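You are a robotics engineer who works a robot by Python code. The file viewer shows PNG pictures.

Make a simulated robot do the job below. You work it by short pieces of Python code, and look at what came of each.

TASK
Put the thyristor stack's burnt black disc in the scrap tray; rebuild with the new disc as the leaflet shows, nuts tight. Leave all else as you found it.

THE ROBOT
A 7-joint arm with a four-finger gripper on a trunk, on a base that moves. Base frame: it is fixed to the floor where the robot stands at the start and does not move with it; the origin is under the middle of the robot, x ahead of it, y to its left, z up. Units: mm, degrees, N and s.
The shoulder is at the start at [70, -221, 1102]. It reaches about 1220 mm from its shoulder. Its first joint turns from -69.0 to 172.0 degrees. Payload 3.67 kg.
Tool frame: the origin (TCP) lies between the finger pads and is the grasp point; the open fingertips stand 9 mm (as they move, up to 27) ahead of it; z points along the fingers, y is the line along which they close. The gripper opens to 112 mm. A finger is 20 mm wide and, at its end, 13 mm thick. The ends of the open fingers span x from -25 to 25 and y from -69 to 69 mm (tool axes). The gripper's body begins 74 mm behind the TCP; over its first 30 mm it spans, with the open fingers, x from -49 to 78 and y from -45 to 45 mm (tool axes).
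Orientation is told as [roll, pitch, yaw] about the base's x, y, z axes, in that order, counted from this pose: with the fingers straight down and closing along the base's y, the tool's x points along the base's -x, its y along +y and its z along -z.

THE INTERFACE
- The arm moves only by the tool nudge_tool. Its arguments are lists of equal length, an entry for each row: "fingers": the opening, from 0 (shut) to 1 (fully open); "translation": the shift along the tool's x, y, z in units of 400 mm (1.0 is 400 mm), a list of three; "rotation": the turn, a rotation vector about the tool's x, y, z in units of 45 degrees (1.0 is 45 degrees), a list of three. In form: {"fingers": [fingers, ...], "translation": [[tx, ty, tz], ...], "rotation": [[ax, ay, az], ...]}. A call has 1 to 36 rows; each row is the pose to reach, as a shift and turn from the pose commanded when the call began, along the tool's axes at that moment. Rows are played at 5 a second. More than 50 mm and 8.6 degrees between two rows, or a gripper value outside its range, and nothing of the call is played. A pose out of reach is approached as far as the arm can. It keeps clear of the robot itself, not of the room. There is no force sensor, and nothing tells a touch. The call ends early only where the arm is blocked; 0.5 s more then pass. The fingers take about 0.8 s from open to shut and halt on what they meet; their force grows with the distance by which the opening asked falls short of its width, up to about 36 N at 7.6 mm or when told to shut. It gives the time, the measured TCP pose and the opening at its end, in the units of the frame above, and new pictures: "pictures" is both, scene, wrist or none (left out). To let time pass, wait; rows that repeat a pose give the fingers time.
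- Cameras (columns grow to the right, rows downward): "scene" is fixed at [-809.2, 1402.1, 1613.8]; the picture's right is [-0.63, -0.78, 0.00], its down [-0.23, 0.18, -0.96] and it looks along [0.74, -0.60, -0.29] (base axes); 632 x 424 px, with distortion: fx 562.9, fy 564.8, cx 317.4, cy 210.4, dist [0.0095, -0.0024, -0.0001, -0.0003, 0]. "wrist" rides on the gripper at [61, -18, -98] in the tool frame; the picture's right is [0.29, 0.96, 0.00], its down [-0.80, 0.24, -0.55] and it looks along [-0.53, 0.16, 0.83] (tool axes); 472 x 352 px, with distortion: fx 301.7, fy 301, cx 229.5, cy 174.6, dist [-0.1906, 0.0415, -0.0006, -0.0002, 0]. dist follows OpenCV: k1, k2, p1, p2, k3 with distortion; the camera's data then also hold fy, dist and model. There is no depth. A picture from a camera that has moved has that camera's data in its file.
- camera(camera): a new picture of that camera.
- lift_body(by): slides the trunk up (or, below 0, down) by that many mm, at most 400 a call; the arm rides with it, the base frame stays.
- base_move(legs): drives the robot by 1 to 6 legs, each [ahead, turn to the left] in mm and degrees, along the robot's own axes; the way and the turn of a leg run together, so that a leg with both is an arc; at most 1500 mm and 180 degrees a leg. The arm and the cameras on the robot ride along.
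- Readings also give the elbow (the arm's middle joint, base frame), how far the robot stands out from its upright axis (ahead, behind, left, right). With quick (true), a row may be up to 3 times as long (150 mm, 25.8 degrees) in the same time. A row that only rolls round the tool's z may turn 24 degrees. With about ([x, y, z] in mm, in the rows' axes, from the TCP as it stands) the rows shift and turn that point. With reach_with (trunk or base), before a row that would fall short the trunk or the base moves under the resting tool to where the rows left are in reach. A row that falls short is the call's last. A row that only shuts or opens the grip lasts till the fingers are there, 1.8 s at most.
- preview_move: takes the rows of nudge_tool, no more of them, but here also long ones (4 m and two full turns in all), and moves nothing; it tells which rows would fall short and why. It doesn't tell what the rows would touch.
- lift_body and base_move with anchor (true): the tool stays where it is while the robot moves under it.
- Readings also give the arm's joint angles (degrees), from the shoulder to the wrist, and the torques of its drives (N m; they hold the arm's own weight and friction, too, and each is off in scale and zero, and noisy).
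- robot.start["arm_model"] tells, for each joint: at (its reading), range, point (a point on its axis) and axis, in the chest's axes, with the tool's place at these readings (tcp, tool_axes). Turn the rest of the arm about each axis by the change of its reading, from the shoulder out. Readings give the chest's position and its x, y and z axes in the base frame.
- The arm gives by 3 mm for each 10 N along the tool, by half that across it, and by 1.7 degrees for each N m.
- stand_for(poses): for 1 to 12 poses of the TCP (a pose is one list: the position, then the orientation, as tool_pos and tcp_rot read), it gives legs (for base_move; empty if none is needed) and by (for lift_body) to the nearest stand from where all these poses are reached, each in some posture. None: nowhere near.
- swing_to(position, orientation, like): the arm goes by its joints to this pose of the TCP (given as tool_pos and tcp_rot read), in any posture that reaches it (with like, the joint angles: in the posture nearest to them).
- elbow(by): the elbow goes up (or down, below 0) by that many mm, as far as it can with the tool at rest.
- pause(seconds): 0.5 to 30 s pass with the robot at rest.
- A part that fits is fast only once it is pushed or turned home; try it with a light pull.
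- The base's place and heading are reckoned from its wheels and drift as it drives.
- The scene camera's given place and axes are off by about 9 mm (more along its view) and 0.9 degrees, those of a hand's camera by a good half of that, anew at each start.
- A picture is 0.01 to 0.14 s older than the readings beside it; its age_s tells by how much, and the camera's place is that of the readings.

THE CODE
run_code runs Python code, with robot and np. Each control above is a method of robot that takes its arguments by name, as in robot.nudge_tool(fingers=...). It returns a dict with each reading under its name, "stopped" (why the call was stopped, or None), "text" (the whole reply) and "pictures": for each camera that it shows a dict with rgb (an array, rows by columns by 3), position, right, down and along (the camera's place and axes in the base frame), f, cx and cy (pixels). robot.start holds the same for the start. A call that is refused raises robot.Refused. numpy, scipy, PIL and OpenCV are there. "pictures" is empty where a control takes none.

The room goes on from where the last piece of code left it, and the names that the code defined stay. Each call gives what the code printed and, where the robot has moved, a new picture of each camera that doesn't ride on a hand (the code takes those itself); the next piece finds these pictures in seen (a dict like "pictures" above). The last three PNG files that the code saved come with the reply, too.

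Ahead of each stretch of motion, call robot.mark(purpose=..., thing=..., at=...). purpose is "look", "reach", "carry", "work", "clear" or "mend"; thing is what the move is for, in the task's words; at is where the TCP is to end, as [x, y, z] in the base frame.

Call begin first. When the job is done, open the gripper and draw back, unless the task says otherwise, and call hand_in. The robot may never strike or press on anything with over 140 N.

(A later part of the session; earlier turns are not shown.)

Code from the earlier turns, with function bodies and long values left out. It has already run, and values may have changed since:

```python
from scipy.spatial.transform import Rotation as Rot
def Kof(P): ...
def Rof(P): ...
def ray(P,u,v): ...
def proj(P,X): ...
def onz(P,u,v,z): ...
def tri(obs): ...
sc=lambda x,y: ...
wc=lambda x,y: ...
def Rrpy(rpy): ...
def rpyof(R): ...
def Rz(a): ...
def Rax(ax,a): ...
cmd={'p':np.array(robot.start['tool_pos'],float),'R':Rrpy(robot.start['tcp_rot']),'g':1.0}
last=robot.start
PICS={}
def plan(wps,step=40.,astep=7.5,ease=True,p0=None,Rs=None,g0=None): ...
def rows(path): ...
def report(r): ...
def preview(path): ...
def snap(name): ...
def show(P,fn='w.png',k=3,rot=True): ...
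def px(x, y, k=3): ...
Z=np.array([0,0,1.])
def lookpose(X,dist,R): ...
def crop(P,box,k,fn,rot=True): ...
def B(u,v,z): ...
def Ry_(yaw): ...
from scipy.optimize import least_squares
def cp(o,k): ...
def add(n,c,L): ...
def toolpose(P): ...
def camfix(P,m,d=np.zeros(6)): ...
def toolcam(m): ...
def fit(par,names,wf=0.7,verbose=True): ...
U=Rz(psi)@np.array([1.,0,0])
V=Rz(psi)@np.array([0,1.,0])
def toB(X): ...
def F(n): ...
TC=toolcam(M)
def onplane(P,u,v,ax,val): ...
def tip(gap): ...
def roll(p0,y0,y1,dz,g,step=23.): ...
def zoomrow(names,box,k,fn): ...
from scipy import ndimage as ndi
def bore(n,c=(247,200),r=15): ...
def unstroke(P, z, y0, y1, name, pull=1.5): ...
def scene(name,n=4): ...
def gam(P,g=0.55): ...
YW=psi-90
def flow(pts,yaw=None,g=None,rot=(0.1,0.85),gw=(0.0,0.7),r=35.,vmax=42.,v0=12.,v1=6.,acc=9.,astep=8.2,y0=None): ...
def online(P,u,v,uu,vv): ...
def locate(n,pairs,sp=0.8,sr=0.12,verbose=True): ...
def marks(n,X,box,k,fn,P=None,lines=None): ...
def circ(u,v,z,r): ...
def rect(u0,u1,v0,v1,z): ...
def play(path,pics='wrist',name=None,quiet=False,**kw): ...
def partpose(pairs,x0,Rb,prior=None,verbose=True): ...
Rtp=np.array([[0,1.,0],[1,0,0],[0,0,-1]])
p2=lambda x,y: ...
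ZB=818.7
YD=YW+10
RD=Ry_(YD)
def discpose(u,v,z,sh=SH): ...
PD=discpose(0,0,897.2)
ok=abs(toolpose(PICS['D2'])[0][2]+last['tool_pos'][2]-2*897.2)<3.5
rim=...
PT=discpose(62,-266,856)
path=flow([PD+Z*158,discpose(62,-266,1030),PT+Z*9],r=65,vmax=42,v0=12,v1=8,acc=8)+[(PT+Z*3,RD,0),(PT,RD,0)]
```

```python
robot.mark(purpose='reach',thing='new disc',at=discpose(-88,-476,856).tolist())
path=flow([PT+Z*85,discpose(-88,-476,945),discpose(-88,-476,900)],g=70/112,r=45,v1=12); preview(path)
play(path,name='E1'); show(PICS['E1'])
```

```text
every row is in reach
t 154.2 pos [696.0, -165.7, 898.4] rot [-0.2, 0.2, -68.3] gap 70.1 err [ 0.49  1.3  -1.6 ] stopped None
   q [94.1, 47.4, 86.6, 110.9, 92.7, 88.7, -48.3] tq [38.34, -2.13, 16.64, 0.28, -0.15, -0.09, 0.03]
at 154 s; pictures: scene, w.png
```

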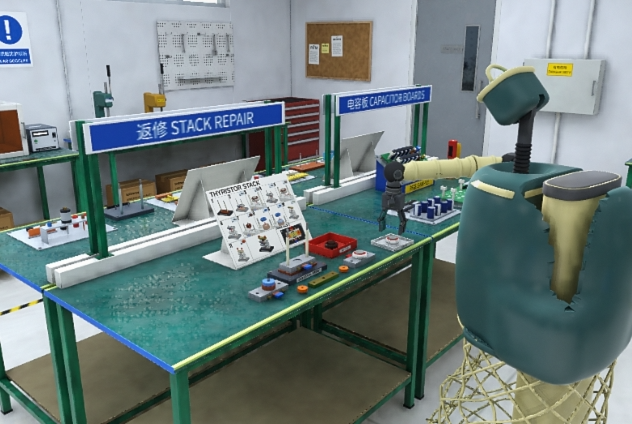

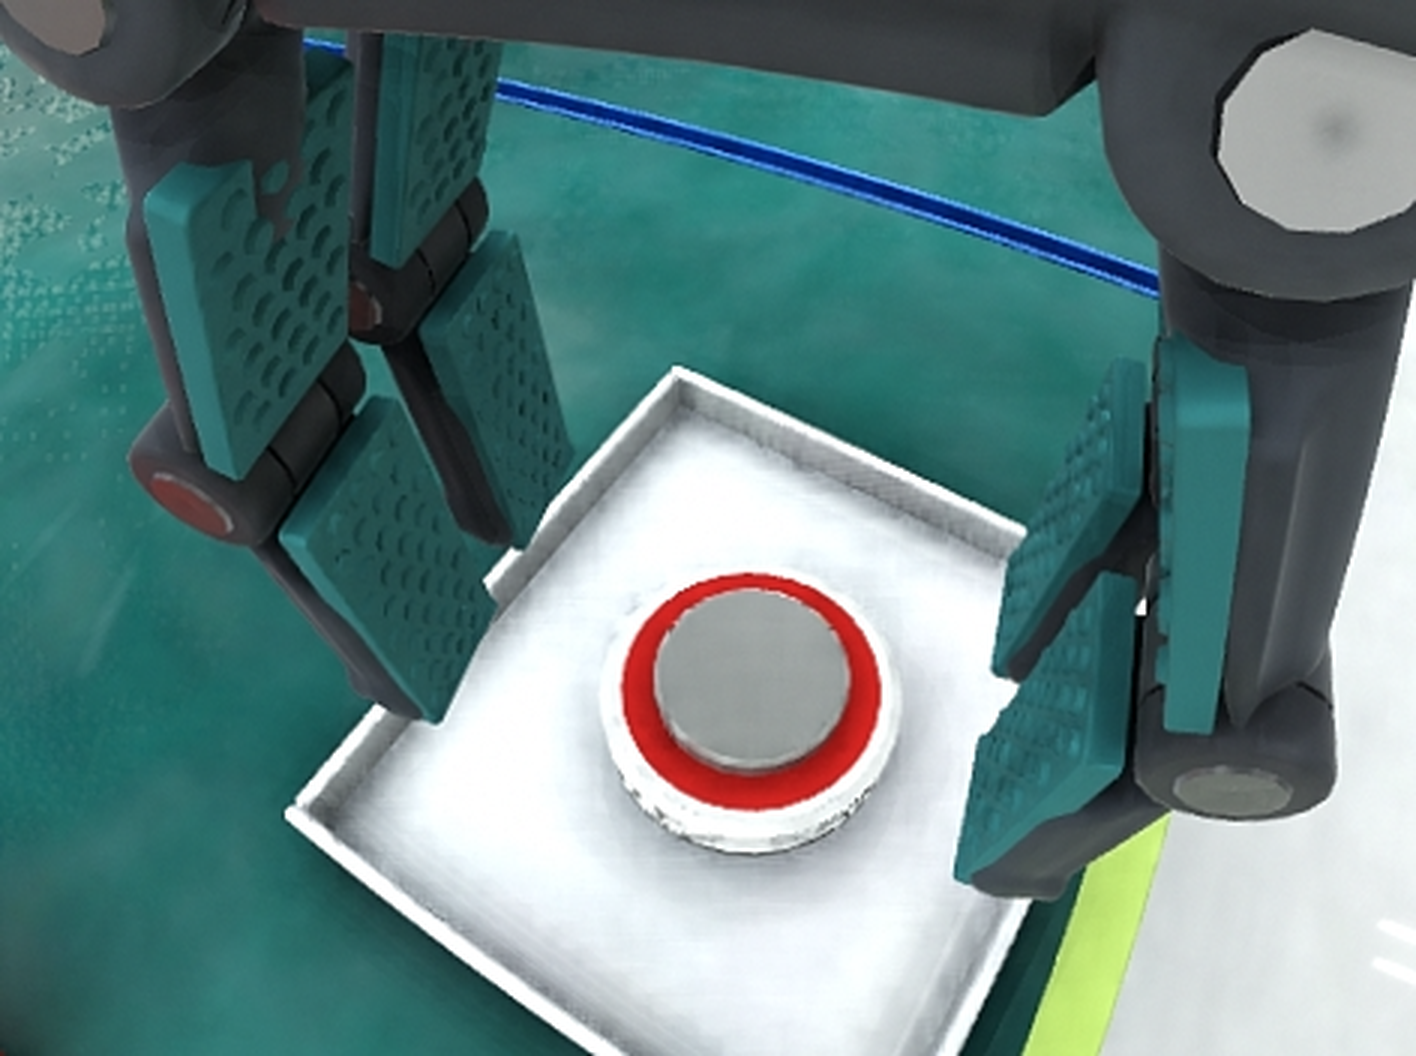

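```python
def ringpts(n,c,rmax=85):
    im=PICS[n]['rgb'].astype(np.float32); red=im[...,0]-im[...,1]*0.5-im[...,2]*0.5; G=im[...,1]
    cu,cv=px(*c); pts=[]
    for a in np.radians(np.arange(0,360,5)):
        rr=np.arange(5,rmax,0.25); xs=cu+rr*np.cos(a); ys=cv+rr*np.sin(a)
        g=ndi.map_coordinates(G,[ys,xs],order=1); rd=ndi.map_coordinates(red,[ys,xs],order=1)
        idx=np.nonzero(rd>70)[0]
        if len(idx)<6: continue
        j=idx[0]
        while j+1<len(rr) and rd[j+1]>50: j+=1
        if j+14>=len(rr): continue
        lo=g[idx[0]:j+1].min(); hi=g[j:j+14].max()
        if hi-lo<60: continue
        k=idx[0]+np.argmin(g[idx[0]:j+1]); h=(lo+hi)/2
        while g[k+1]<h: k+=1
        r=rr[k]+0.25*(h-g[k])/(g[k+1]-g[k]); pts.append((cu+r*np.cos(a),cv+r*np.sin(a)))
    return np.array(pts)
def ringfit(n,c,rad=None,z=None,tilt=False):
    pts=ringpts(n,c); rays=[ray(TC,*p) for p in pts]; o=rays[0][0]; D=np.array([r[1] for r in rays])
    def f(x):
        zz=x[2] if z is None else z; rr=rad if z is None else x[2]
        nrm=np.array([x[3],x[4],1.]) if tilt else np.array([0,0,1.]); C=np.array([x[0],x[1],zz])
        X=o+D*(((C-o)@nrm)/(D@nrm))[:,None]; return np.linalg.norm(X-C,axis=1)-rr
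    X0=onplane(TC,*px(*c),2,20)
    s=least_squares(f,[X0[0],X0[1],20.]+([0,0] if tilt else []),loss='soft_l1',f_scale=0.2); print(n,len(pts),s.x,'rms',s.fun.std().round(2)); return s.x
ringfit('M1',(830,725),z=985.24-920); ringfit('M5',(880,480),z=4.4-16)
x=ringfit('M1',(830,725),rad=22.85); x=ringfit('M5',(880,480),rad=22.85)
x=ringfit('E1',(752,685),rad=22.85); tp,tR=toolpose(PICS['E1']); print(toB(tp+tR@x),toB(cmd['p']+cmd['R']@x))
```

```text
M1 72 [ -8.14 -14.91  22.97] rms 0.06
M5 72 [ -7.59 -13.76  23.23] rms 0.05
M1 72 [ -7.79 -14.91  64.41] rms 0.06
M5 72 [ -6.54 -13.8  -12.9 ] rms 0.05
E1 72 [-7.81  0.07 55.23] rms 0.06
[ -88.46 -473.64  843.05] [ -88.13 -474.81  844.77]
at 154 s; pictures: none, as the robot has not moved
```

```python
RR=23.0
print(ringfit('E1',(752,685),rad=RR))
PE=cmd['p']+RD@np.array([1.2,0.2,41.7])
play(flow([PE],g=63/112,vmax=16,v0=10,v1=5,acc=5)+[(PE,RD,0.0)],name='E2')
x=ringfit('E2',(760,560),rad=RR,tilt=True)
robot.mark(purpose='carry',thing='new disc',at=discpose(0,0,897).tolist())
path=flow([PE+Z*150,discpose(-20,-110,1055),discpose(0,0,1058),discpose(0,0,1020)],r=60,vmax=44,v0=7,v1=12,acc=8); preview(path)
play(path,name='E3'); show(PICS['E2'],'a.png',2); show(PICS['E3'])
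x=ringfit('E3',(760,560),rad=RR,tilt=True)
```

```text
E1 72 [-8.23  0.18 56.19] rms 0.06
[-8.23  0.18 56.19]
t 156.8 pos [694.9, -166.4, 855.7] rot [-0.1, 0.4, -68.2] gap 53.4 err [-0.36 -0.59 -2.6 ] stopped None
   q [91.9, 47.3, 85.1, 110.9, 90.3, 86.1, -48.3] tq [40.55, -1.71, 16.37, 1.76, -0.09, 0.11, 0.24]
E2 72 [-8.28  0.24 14.05 -0.01  0.  ] rms 0.05
every row is in reach
t 161.6 pos [686.1, 316.6, 1021.6] rot [-0.1, 0.4, -68.2] gap 53.4 err [ 0.55 -0.36  1.6 ] stopped None
   q [102.5, -3.7, 90.5, 76.8, 102.6, 92.3, -31.0] tq [46.75, 5.2, 17.49, -3.0, 0.02, 0.21, 0.16]
E3 72 [-8.3   0.24 14.05 -0.01  0.  ] rms 0.05
at 162 s; pictures: scene, a.png, w.png
```

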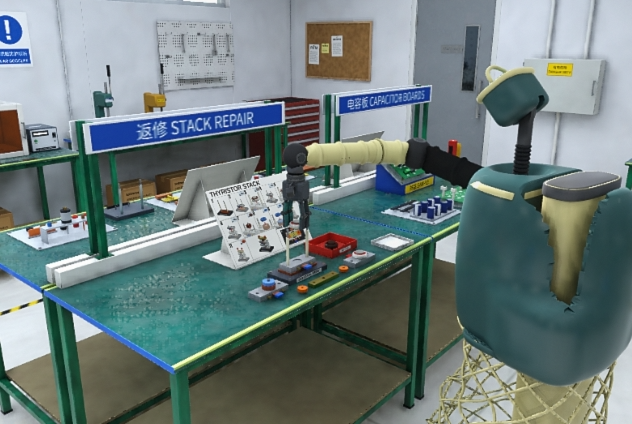

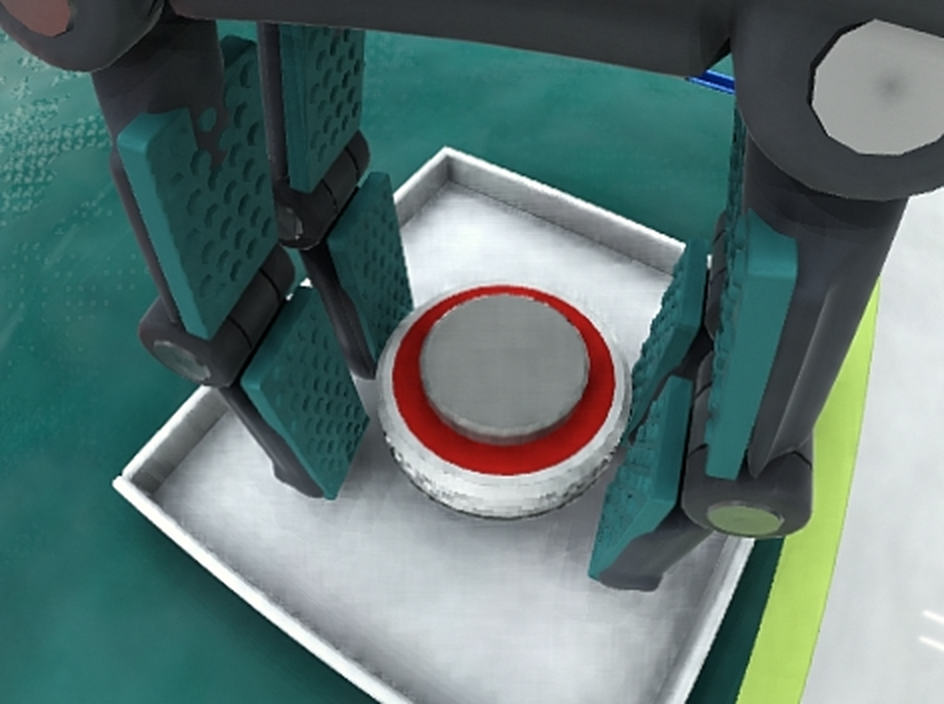

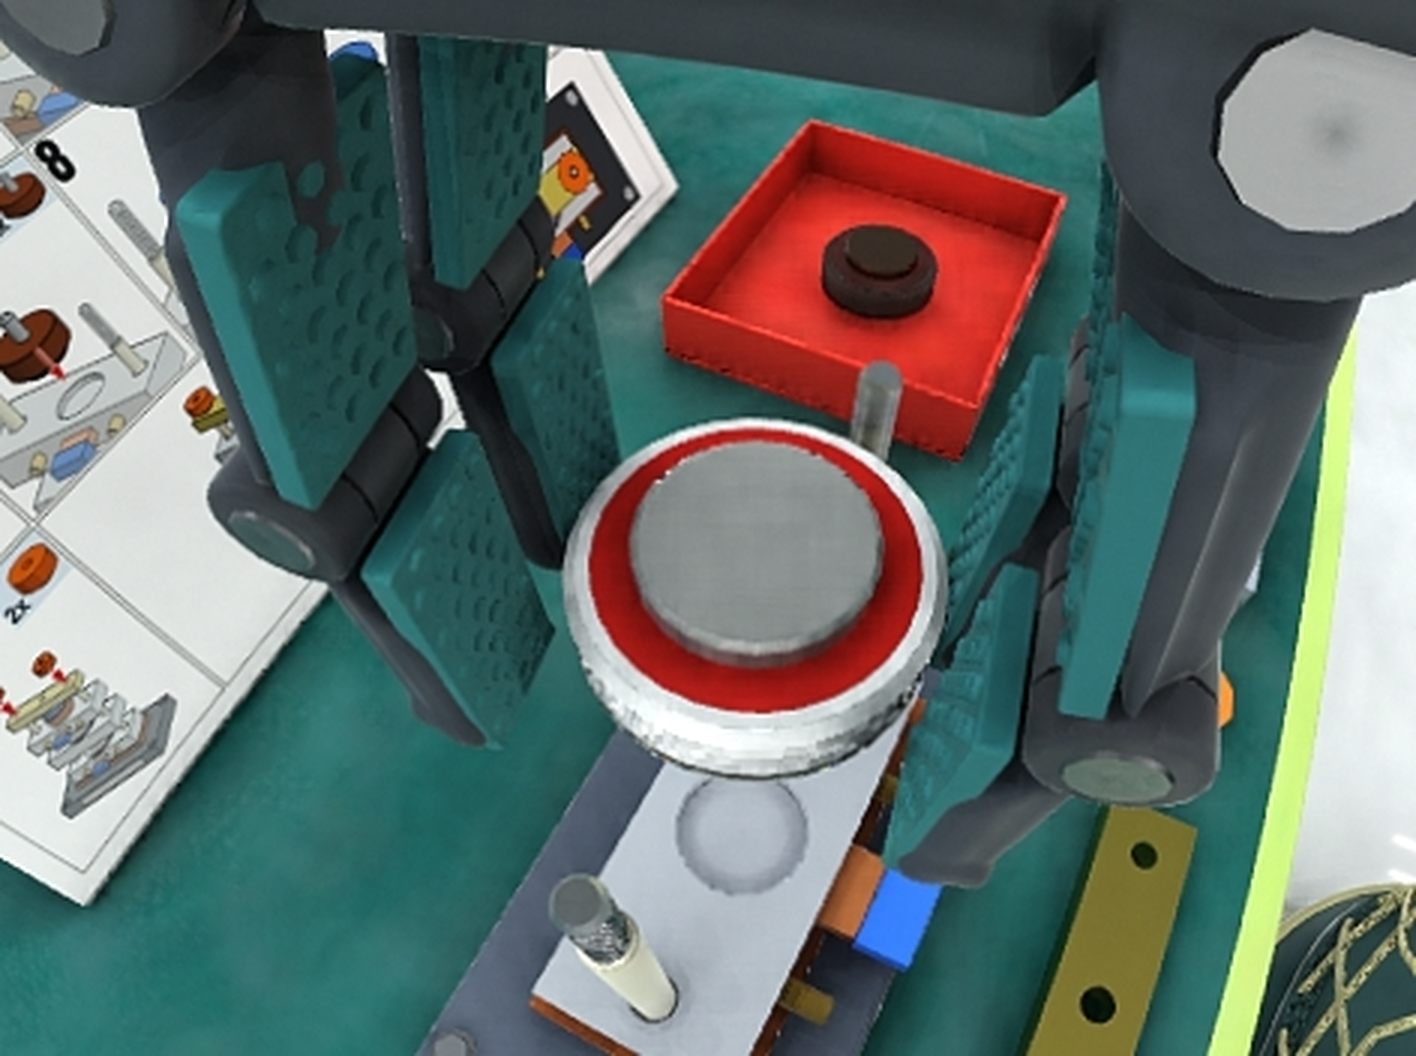

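```python
p,R=locate('E3',[((0,-49.9,997.1),px(881,371)),((0,49.9,997.1),px(575,904)),((0,0,866.8),px(741,833)),((27.9,63.9,866.8),px(533,993)),((45,89.7,841.2),px(452,1047))])
print('disc at',toB(p+R@x[:3]),toB(p)-toB(cmd['p']))
tgt=discpose(0,0,905,sh=8.3)-U*0.6-V*0.7
play(flow([tgt+Z*70,tgt],r=10,vmax=22,v0=12,v1=5,acc=5),name='E4'); show(PICS['E4'])
```

```text
E3 tool [  -1.28    7.53 1020.51] rpy [ -0.23   0.4  -68.17] d [ 0.67 -0.45 -0.27  0.06  0.05  0.09] res [ 0.2 -0.2 -0.1  0.1 -0.9  1.4  0.1 -0.   0.2 -1.6]
disc at [   0.35   -0.51 1006.41] [ 0.28 -1.33  0.51]
t 163.5 pos [687.2, 314.1, 904.8] rot [-0.1, 0.4, -68.2] gap 53.2 err [ 1.84 -1.4  -0.2 ] stopped None
   q [95.9, -3.3, 85.6, 79.2, 97.1, 86.3, -29.7] tq [47.58, 2.48, 16.7, -0.63, 0.02, 0.22, 0.11]
at 164 s; pictures: scene, w.png
```

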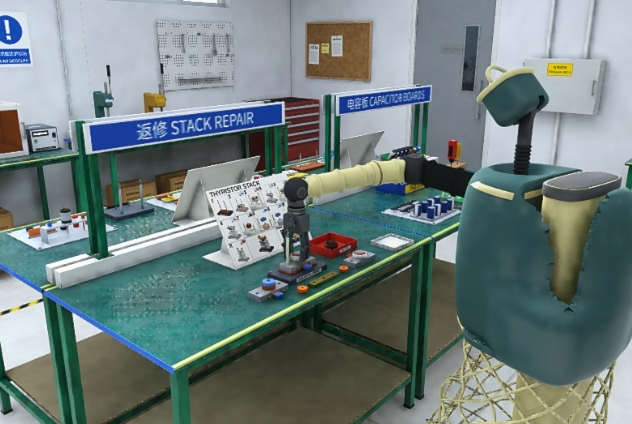

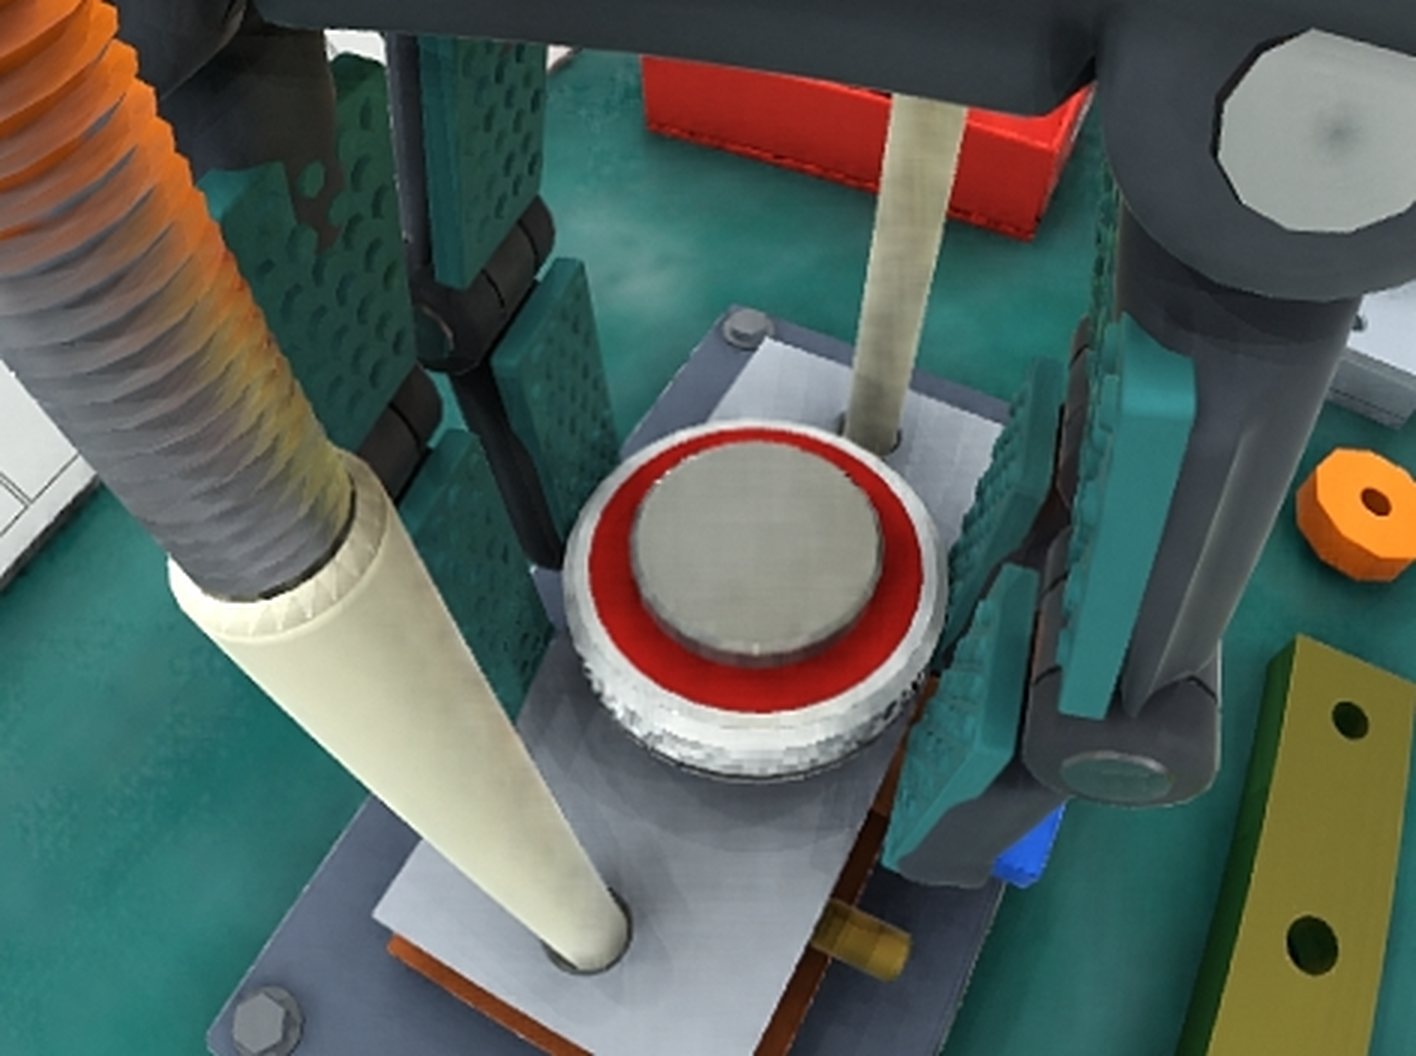

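```python
p,R=locate('E4',[((0,50,866.8),px(585,929)),((27.9,-63.9,866.8),px(768,338)),((27.9,63.9,866.8),px(372,915)),((45,-89.7,841.2),px(747,324)),((45,89.7,841.2),px(264,1021))])
p3,R3=locate('D3',[((0,50,866.8),px(591,903)),((27.9,-63.9,866.8),px(779,296)),((27.9,63.9,866.8),px(364,885)),((45,-89.7,841.2),px(754,292)),((45,89.7,841.2),px(251,1001))])
x=ringfit('E4',(760,560),rad=RR); dn=toB(p+R@x); print('new disc',dn)
bb=onplane(TC,*px(762,537),2,9.5); bn=onplane(TC,*px(756,548),2,9.05); print(bb,bn,'burnt was',toB(p3+R3@bb),'new',toB(p+R@bn))
```

```text
E4 tool [ -1.57   6.73 905.7 ] rpy [ -0.09   0.32 -67.99] d [-0.52 -0.12  1.06  0.04 -0.03  0.23] res [-0.6  0.   0.4  0.4 -0.2 -0.2 -0.  -0.2  0.7  0.1]
D3 tool [ -1.04   9.63 896.88] rpy [ -0.18   0.37 -67.96] d [-0.45 -0.81  1.44 -0.01 -0.03  0.35] res [-0.2  1.   0.7 -0.1 -0.2 -0.5 -0.2  0.4  0.5 -0.1]
E4 72 [-8.13  0.19 13.72] rms 0.06
new disc [  0.05  -1.17 891.93]
[-8.65 -0.47  9.5 ] [-6.45 -0.26  9.05] burnt was [  0.01   1.09 887.32] new [ -0.69   0.38 896.61]
at 164 s; pictures: none, as the robot has not moved
```

```python
q=cmd['p']+U*0.2+V*0.9
play([(q-Z*2.5,RD,0),(q-Z*6,RD,0),(q-Z*9,RD,0),(q-Z*10,RD,0)],name='E5')
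x=ringfit('E5',(760,560),rad=RR,tilt=True); show(PICS['E5'])
```

```text
t 164.5 pos [685.5, 317.6, 895.6] rot [-0.2, 0.3, -68.3] gap 53.2 err [0.13 1.18 0.6 ] stopped None
   q [95.5, -3.5, 85.1, 79.2, 96.7, 85.8, -29.6] tq [44.45, 2.05, 15.17, -0.72, -0.23, 0.0, 0.03]
E5 72 [-8.28  0.24 14.02 -0.01  0.  ] rms 0.05
at 165 s; pictures: scene, w.png
```

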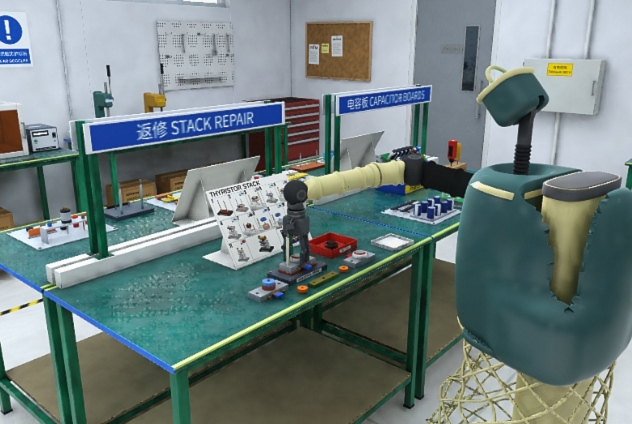

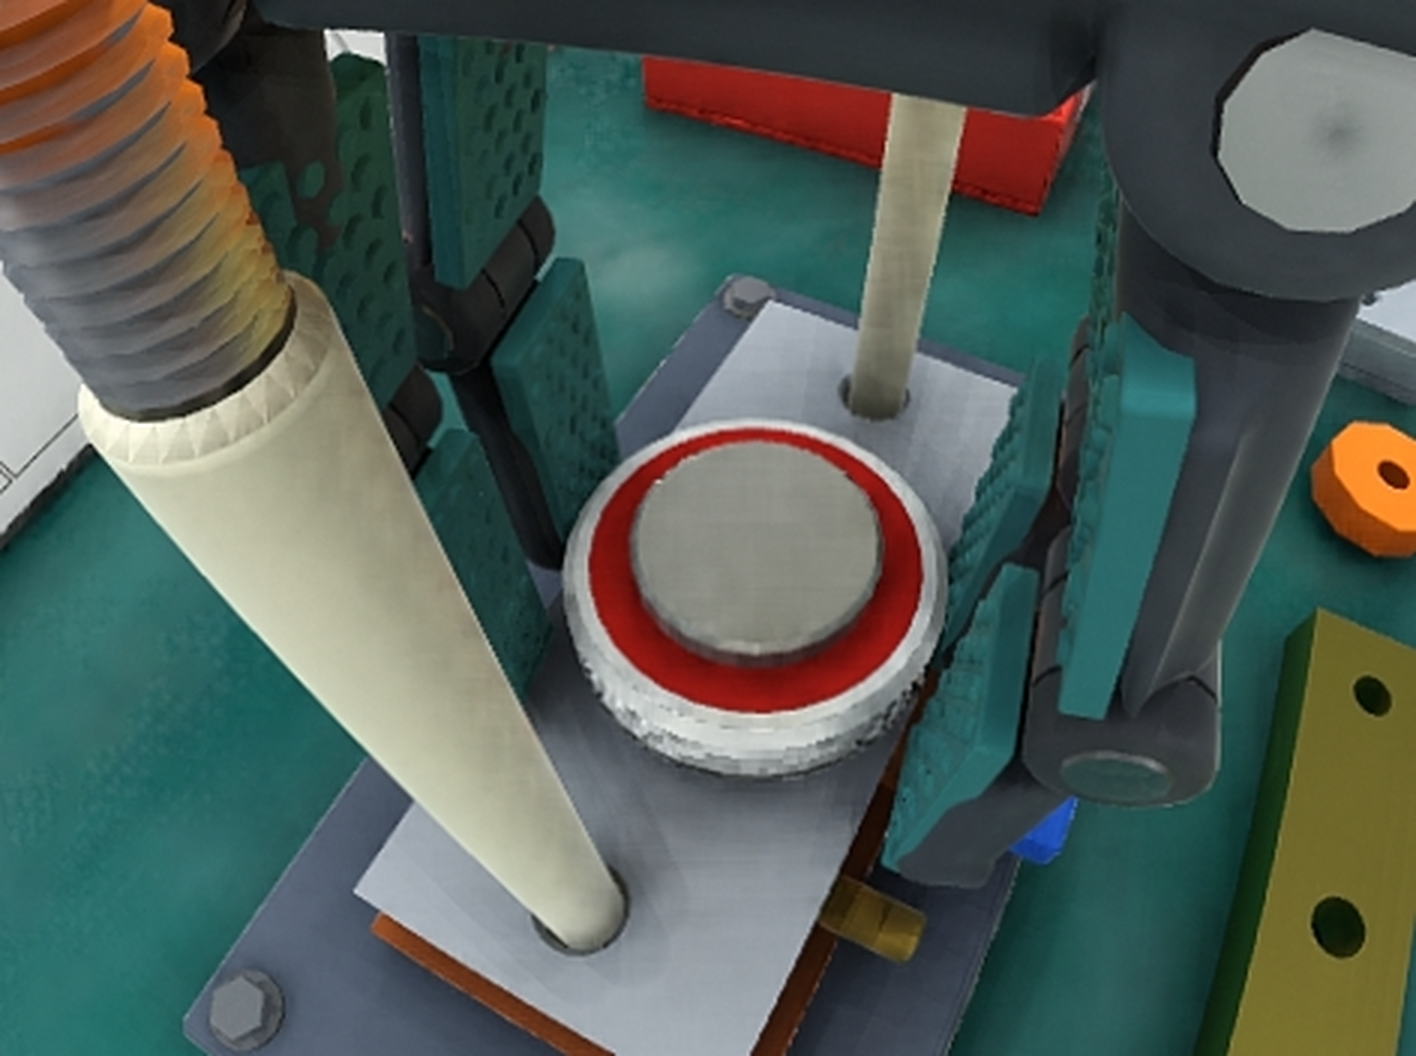

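```python
p,R=locate('E5',[((0,50,866.8),px(581,910)),((27.9,-63.9,866.8),px(770,300)),((27.9,63.9,866.8),px(354,890)),((45,-89.7,841.2),px(747,294)),((45,89.7,841.2),px(241,1006))])
print('ring',toB(p+R@x[:3]))
assert abs(toB(p+R@x[:3])[2]-882.7)<1.2
play([(cmd['p']+Z*0.8,RD,64/112)],name='E6'); x=ringfit('E6',(760,560),rad=RR,tilt=True)
o2s,R2s=partpose([((27.9,-63.9,0),p2(521,149)),((-27.9,-63.9,0),p2(735,196)),((27.9,63.9,0),p2(297,668)),((0,50,0),p2(500,641)),((55.9,-12.9,-6.3),p2(341,284)),((55.9,12.9,-6.3),p2(291,373)),((40.1,-12.9,-6.3),p2(405,296))],np.array([-7,-14,4.]),Rtp)
robot.mark(purpose='reach',thing='middle cooler with the good disc',at=B(-88,-225,843).tolist())
q=cmd['p'].copy()
path=flow([np.r_[q[:2],1055],B(-88.2,-224.5,1040),B(-88.2,-224.5,885)],yaw=(YD,YW),rot=(0.33,0.7),g=96/112,gw=(0.33,0.7),r=32,vmax=42,v0=10,v1=12); preview(path)
play(path,name='G1'); show(PICS['E6'],'a.png',2); show(PICS['G1'])
```

```text
E5 tool [ -2.02   8.35 896.97] rpy [ -0.13   0.27 -68.07] d [-0.09 -0.19  0.22 -0.05  0.02  0.12] res [ 0.1  1.4  0.3  0.1 -0.1 -0.7 -0.3  0.  -0.  -0.1]
ring [ -0.35   0.3  882.91]
t 165.1 pos [685.7, 317.5, 895.4] rot [-0.2, 0.3, -68.3] gap 63.6 err [ 0.33  1.08 -0.4 ] stopped None
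   q [95.5, -3.4, 85.1, 79.2, 96.7, 85.7, -29.6] tq [44.59, 1.34, 16.87, -0.35, 0.06, 0.11, 0.1]
E6 72 [-8.07  0.05 13.78 -0.01  0.  ] rms 0.05
origin [ -6.19 -14.28   5.91] rot [-0.41  0.17  0.21] res [ 0.2  0.1  0.1  0.   0.  -0.1  0.1  0.2 -0.5  1.   0.5 -0.1 -0.6 -0.7]
every row is in reach
t 168.8 pos [647.8, 70.3, 885.7] rot [-0.1, 0.1, -78.1] gap 95.7 err [-0.03 -0.61  0.7 ] stopped None
   q [95.4, 24.2, 84.5, 108.1, 93.8, 85.3, -18.5] tq [42.18, -1.02, 17.13, 0.27, -0.07, 0.05, -0.01]
at 169 s; pictures: scene, a.png, w.png
```

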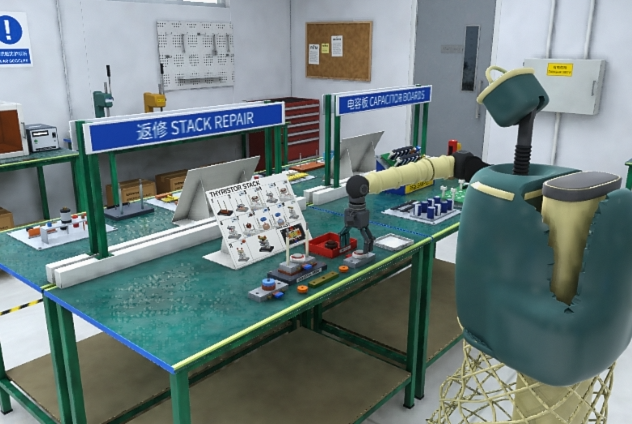

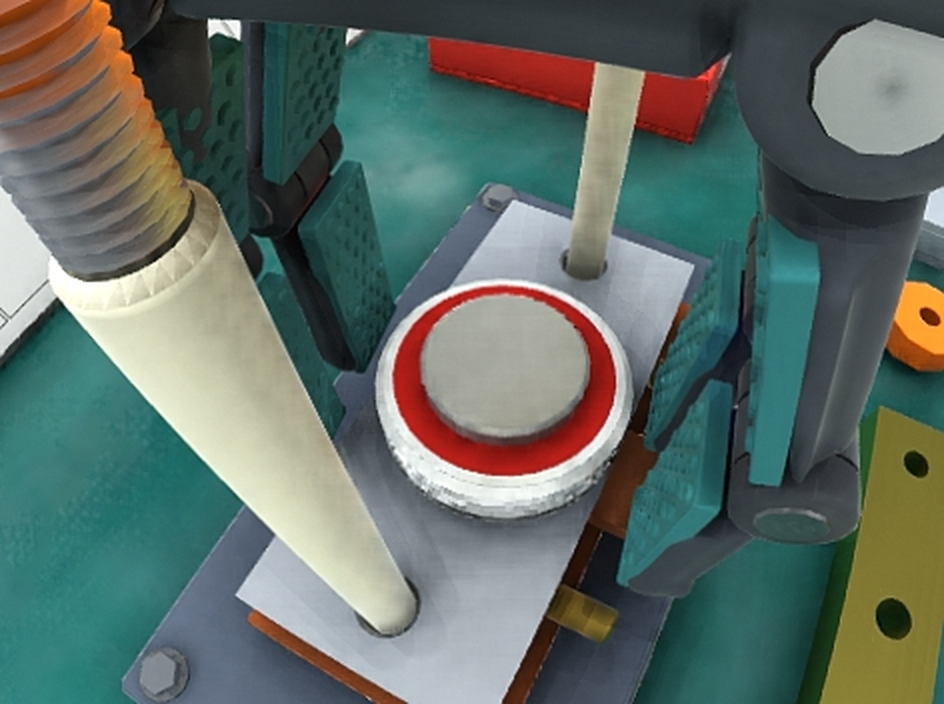

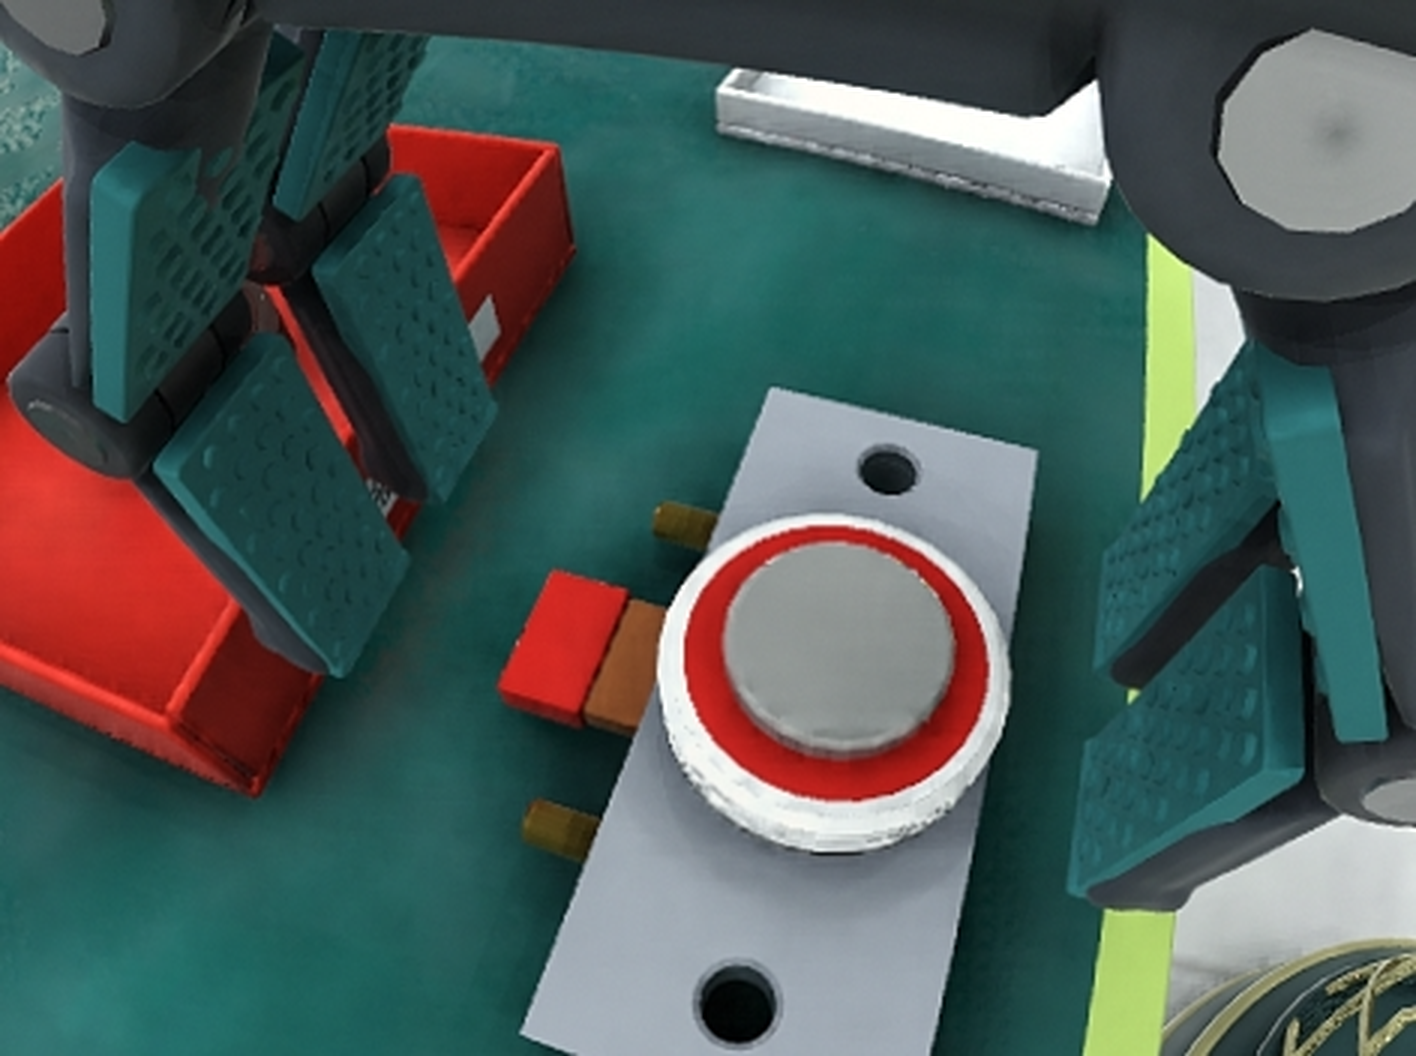

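```python
o,Rr=partpose([((27.9,-63.9,0),px(771,387)),((-27.9,-63.9,0),px(1038,451)),((27.9,63.9,0),px(521,1033)),((0,50,0),px(738,1003)),((0,-50,0),px(889,470)),((55.9,-12.9,-6.3),px(553,570)),((55.9,12.9,-6.3),px(499,685)),((40.1,-12.9,-6.3),px(627,589))],np.array([-7,-14,46.]),Rtp)
want=np.array([-6.6,-13.8,4.6]); q=cmd['p']+cmd['R']@(o-want); print(toB(q))
play(flow([q],vmax=16,v0=10,v1=5,acc=5)+[(q,cmd['R'],0.0)],name='G2')
robot.mark(purpose='carry',thing='middle cooler with the good disc',at=B(14,7,909).tolist())
path=flow([np.r_[q[:2],1052],B(13.6,6.6,1056),B(13.6,6.6,1029)],r=50,vmax=36,v0=6,v1=8,acc=6); preview(path)
play(path,name='G3'); show(PICS['G3']); show(PICS['M5'],'a.png')
```

```text
origin [ -5.48 -13.66  47.34] rot [-0.23 -0.09  0.48] res [-0.  -0.   0.2 -0.   0.   0.1  0.   0.  -0.1  0.2 -0.1  0.7  1.  -0.6 -1.3 -0.3]
[ -88.06 -223.38  842.26]
t 170.7 pos [648.1, 71.2, 841.8] rot [-0.1, 0.2, -78.2] gap 84.0 err [ 0.36 -0.83 -0.46] stopped None
   q [93.2, 23.9, 82.1, 107.9, 90.9, 82.6, -18.1] tq [44.01, -0.71, 17.39, 0.72, 0.04, 0.44, 0.12]
every row is in reach
t 174.6 pos [702.9, 318.2, 1030.2] rot [0.0, 0.3, -78.2] gap 84.0 err [2.05 0.39 1.2 ] stopped None
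   q [102.8, -4.3, 90.6, 74.1, 102.4, 92.9, -23.1] tq [48.82, 6.09, 18.28, -2.24, 0.09, -0.11, -0.12]
at 175 s; pictures: scene, w.png, a.png
```

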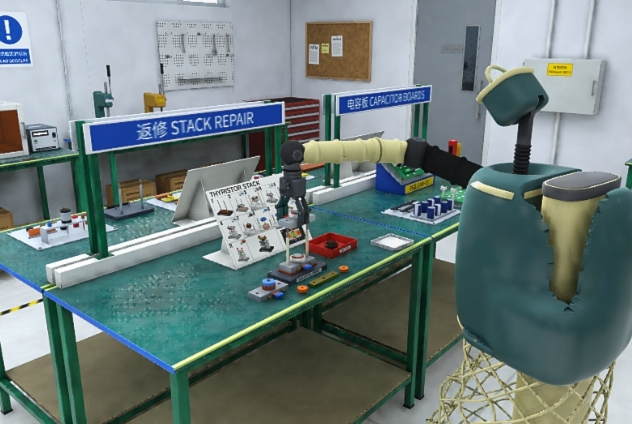

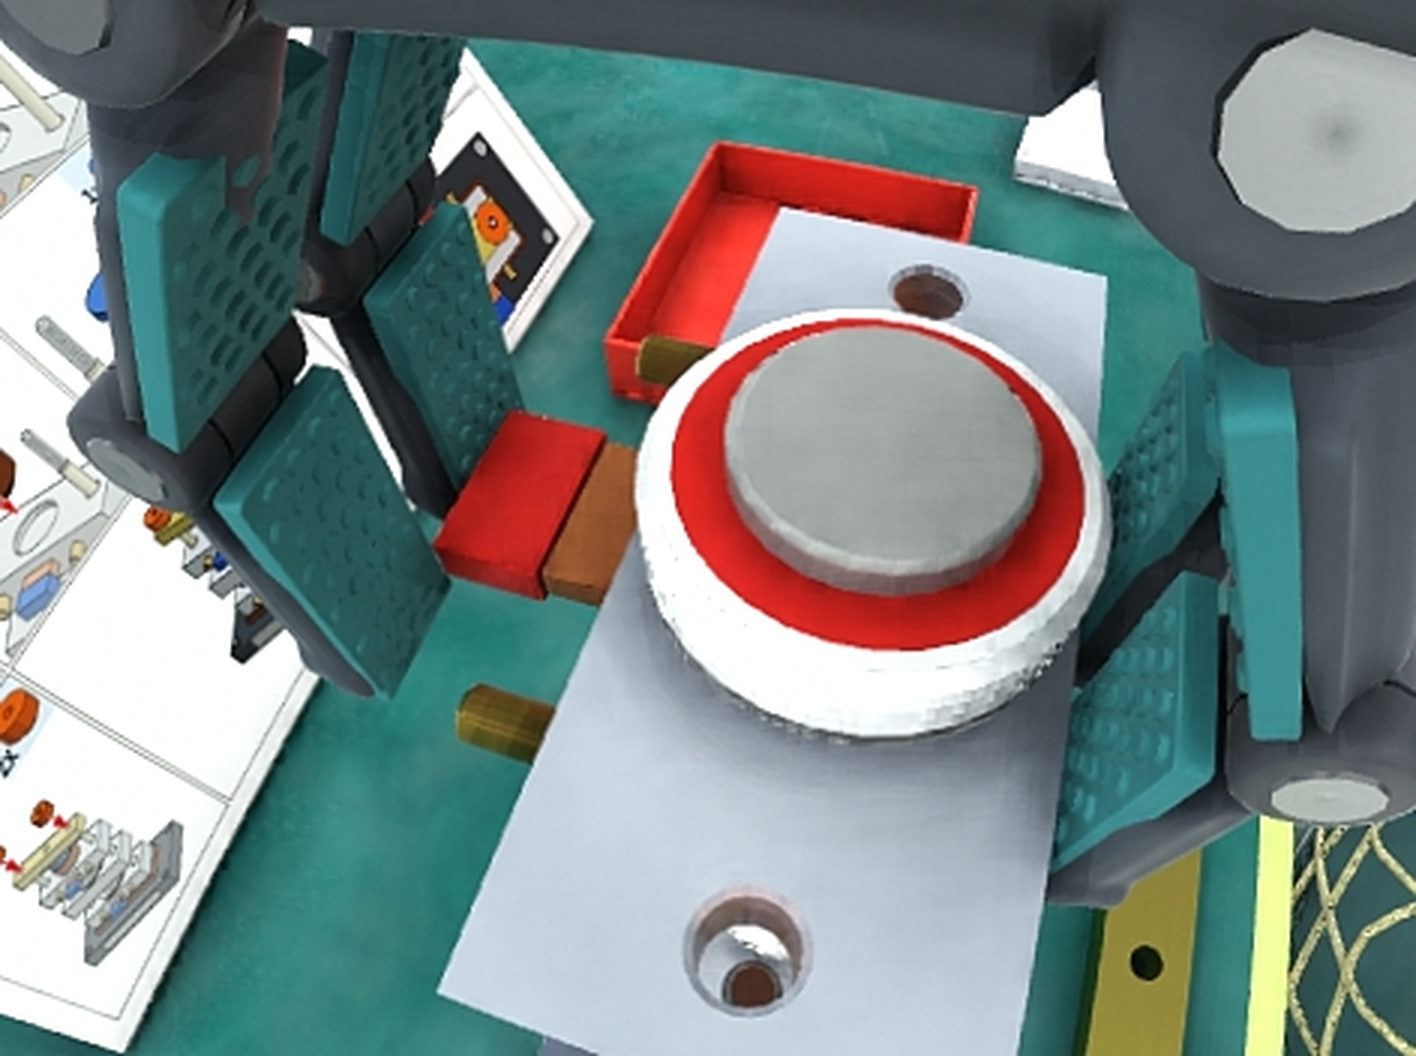

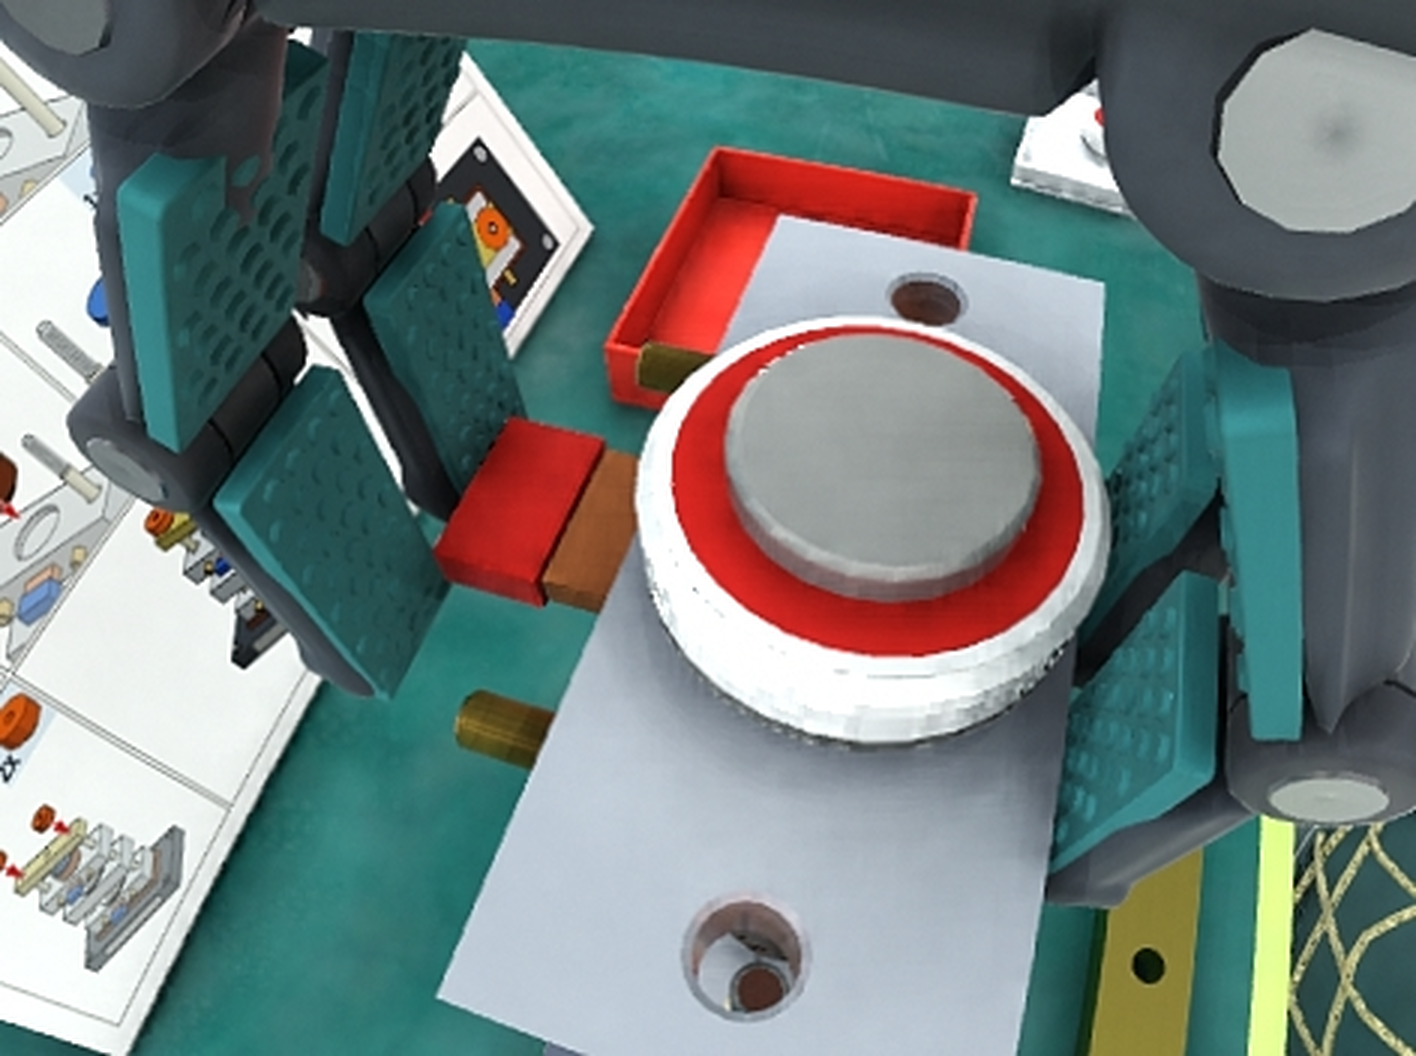

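```python
o2,R2=partpose([((27.9,-63.9,0),px(780,208)),((-27.9,-63.9,0),px(1107,277)),((27.9,63.9,0),px(438,992)),((0,50,0),px(748,951)),((0,-50,0),px(929,292)),((55.9,-12.9,-6.3),px(511,411)),((55.9,12.9,-6.3),px(434,543)),((40.1,-12.9,-6.3),px(605,430))],np.array([-7,-14,4.]),Rtp)
p,R=locate('G3',[((0,49.9,997.1),px(754,984))])
for v in (50,-50): print('hole bottom',toB(p+R@(o2+R2@np.array([0,v,-20]))))
print(toB(p)-toB(cmd['p']))
```

```text
origin [ -6.85 -13.88   3.24] rot [ 0.01 -0.09  0.29] res [-0.4  0.   0.1 -0.   0.  -0.   0.   0.3 -0.1  0.1  0.1  0.6  1.  -1.1 -0.8 -0.6]
G3 tool [  14.91    6.97 1029.83] rpy [  0.1    0.16 -78.16] d [ 0.41 -0.94  0.08 -0.01 -0.   -0.  ] res [0.  0.1]
hole bottom [   1.18   50.11 1006.6 ]
hole bottom [   0.99  -49.89 1006.49]
[1.31 0.37 0.83]
at 175 s; pictures: none, as the robot has not moved
```

```python
q=cmd['p']-U*1.1-V*0.1
zs=[1026,1022,1018,1013,1006,999,993]
play([(np.r_[q[:2],z],cmd['R'],0) for z in zs],name='G4'); show(PICS['G4'])
```

```text
t 176.4 pos [700.5, 316.4, 992.5] rot [-0.4, 0.0, -78.2] gap 84.0 err [ 0.7  -1.09 -0.5 ] stopped None
   q [100.9, -4.0, 88.9, 75.4, 101.2, 91.0, -22.5] tq [49.87, 4.04, 16.94, -2.82, 0.2, 0.15, 0.22]
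at 176 s; pictures: scene, w.png
```

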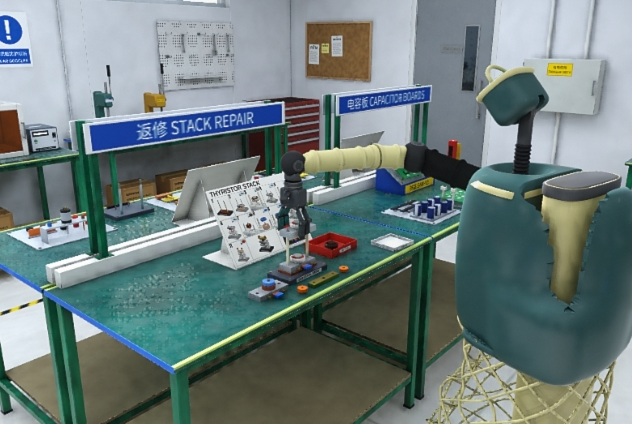

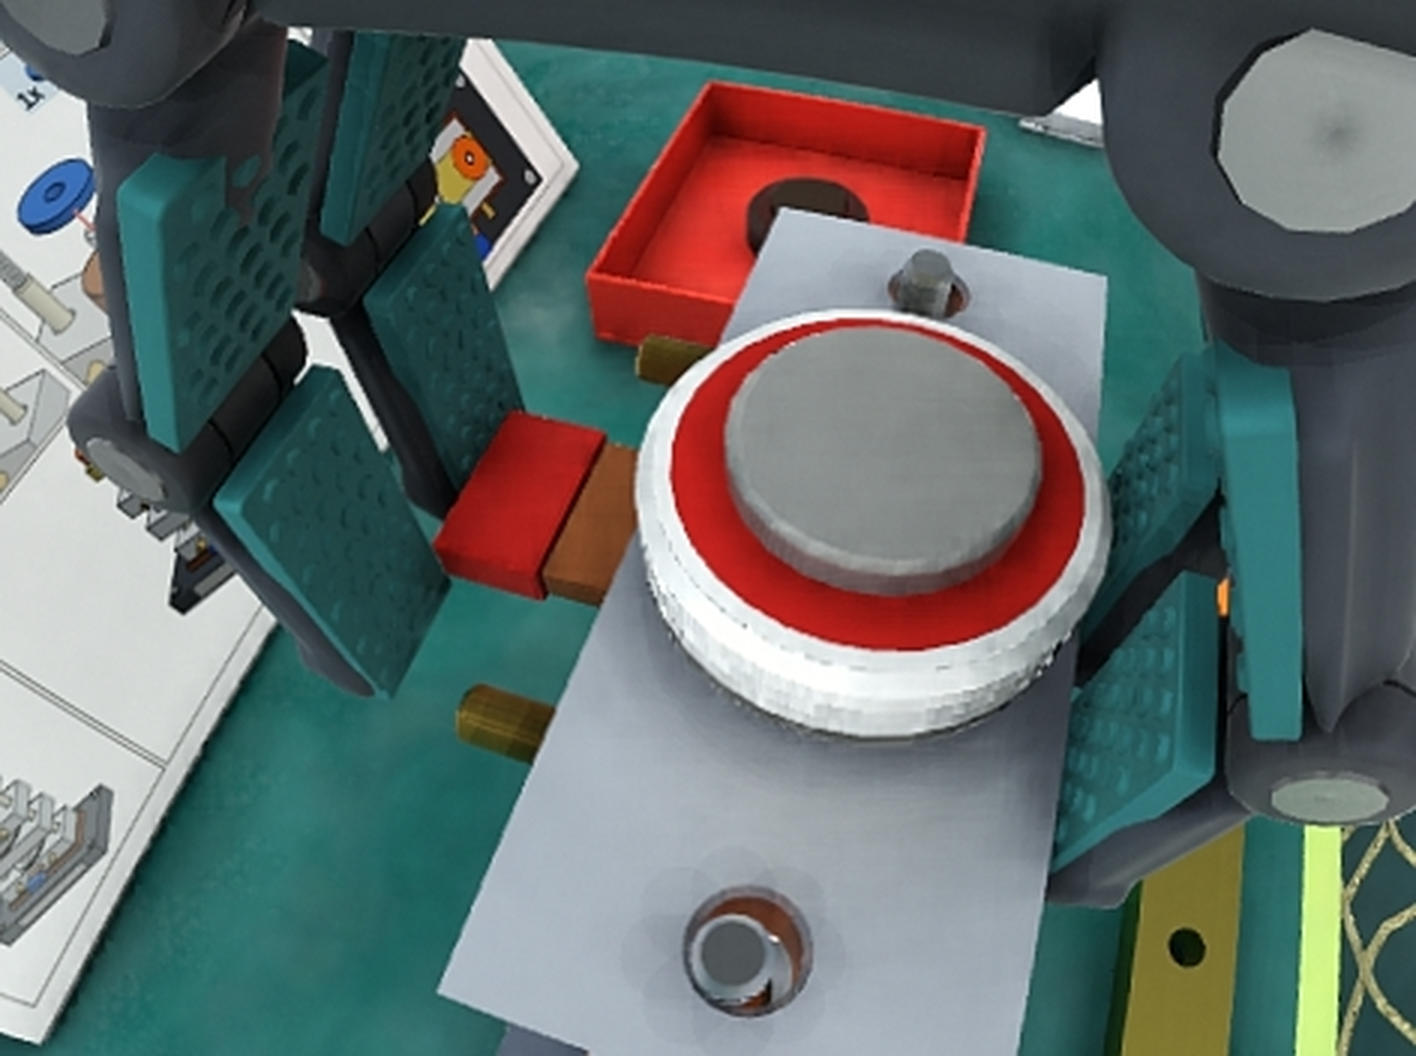

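```python
p,R=locate('G4',[((0,49.9,997.1),px(730,953)),((0,-49.9,997.1),px(930,263))])
for v in (50,-50): print('hole bottom',toB(p+R@(o2+R2@np.array([0,v,-20]))),'top',toB(p+R@(o2+R2@np.array([0,v,0]))))
print(toB(p)-toB(cmd['p']))
crop(PICS['G4'],(220,285,280,345),12,'a.png'); crop(PICS['G4'],(285,70,335,120),12,'b.png')
```

```text
G4 tool [ 12.75   5.06 992.91] rpy [ -0.17  -0.14 -77.85] d [ 1.17 -0.84  0.72 -0.01  0.    0.37] res [-0.1 -0.   0.3  0.1]
hole bottom [ -1.32  48.   969.52] top [ -1.26  48.08 989.52]
hole bottom [ -0.97 -52.   969.92] top [ -0.9  -51.92 989.92]
[ 0.25 -1.44 -0.09]
at 176 s; pictures: a.png, b.png
```

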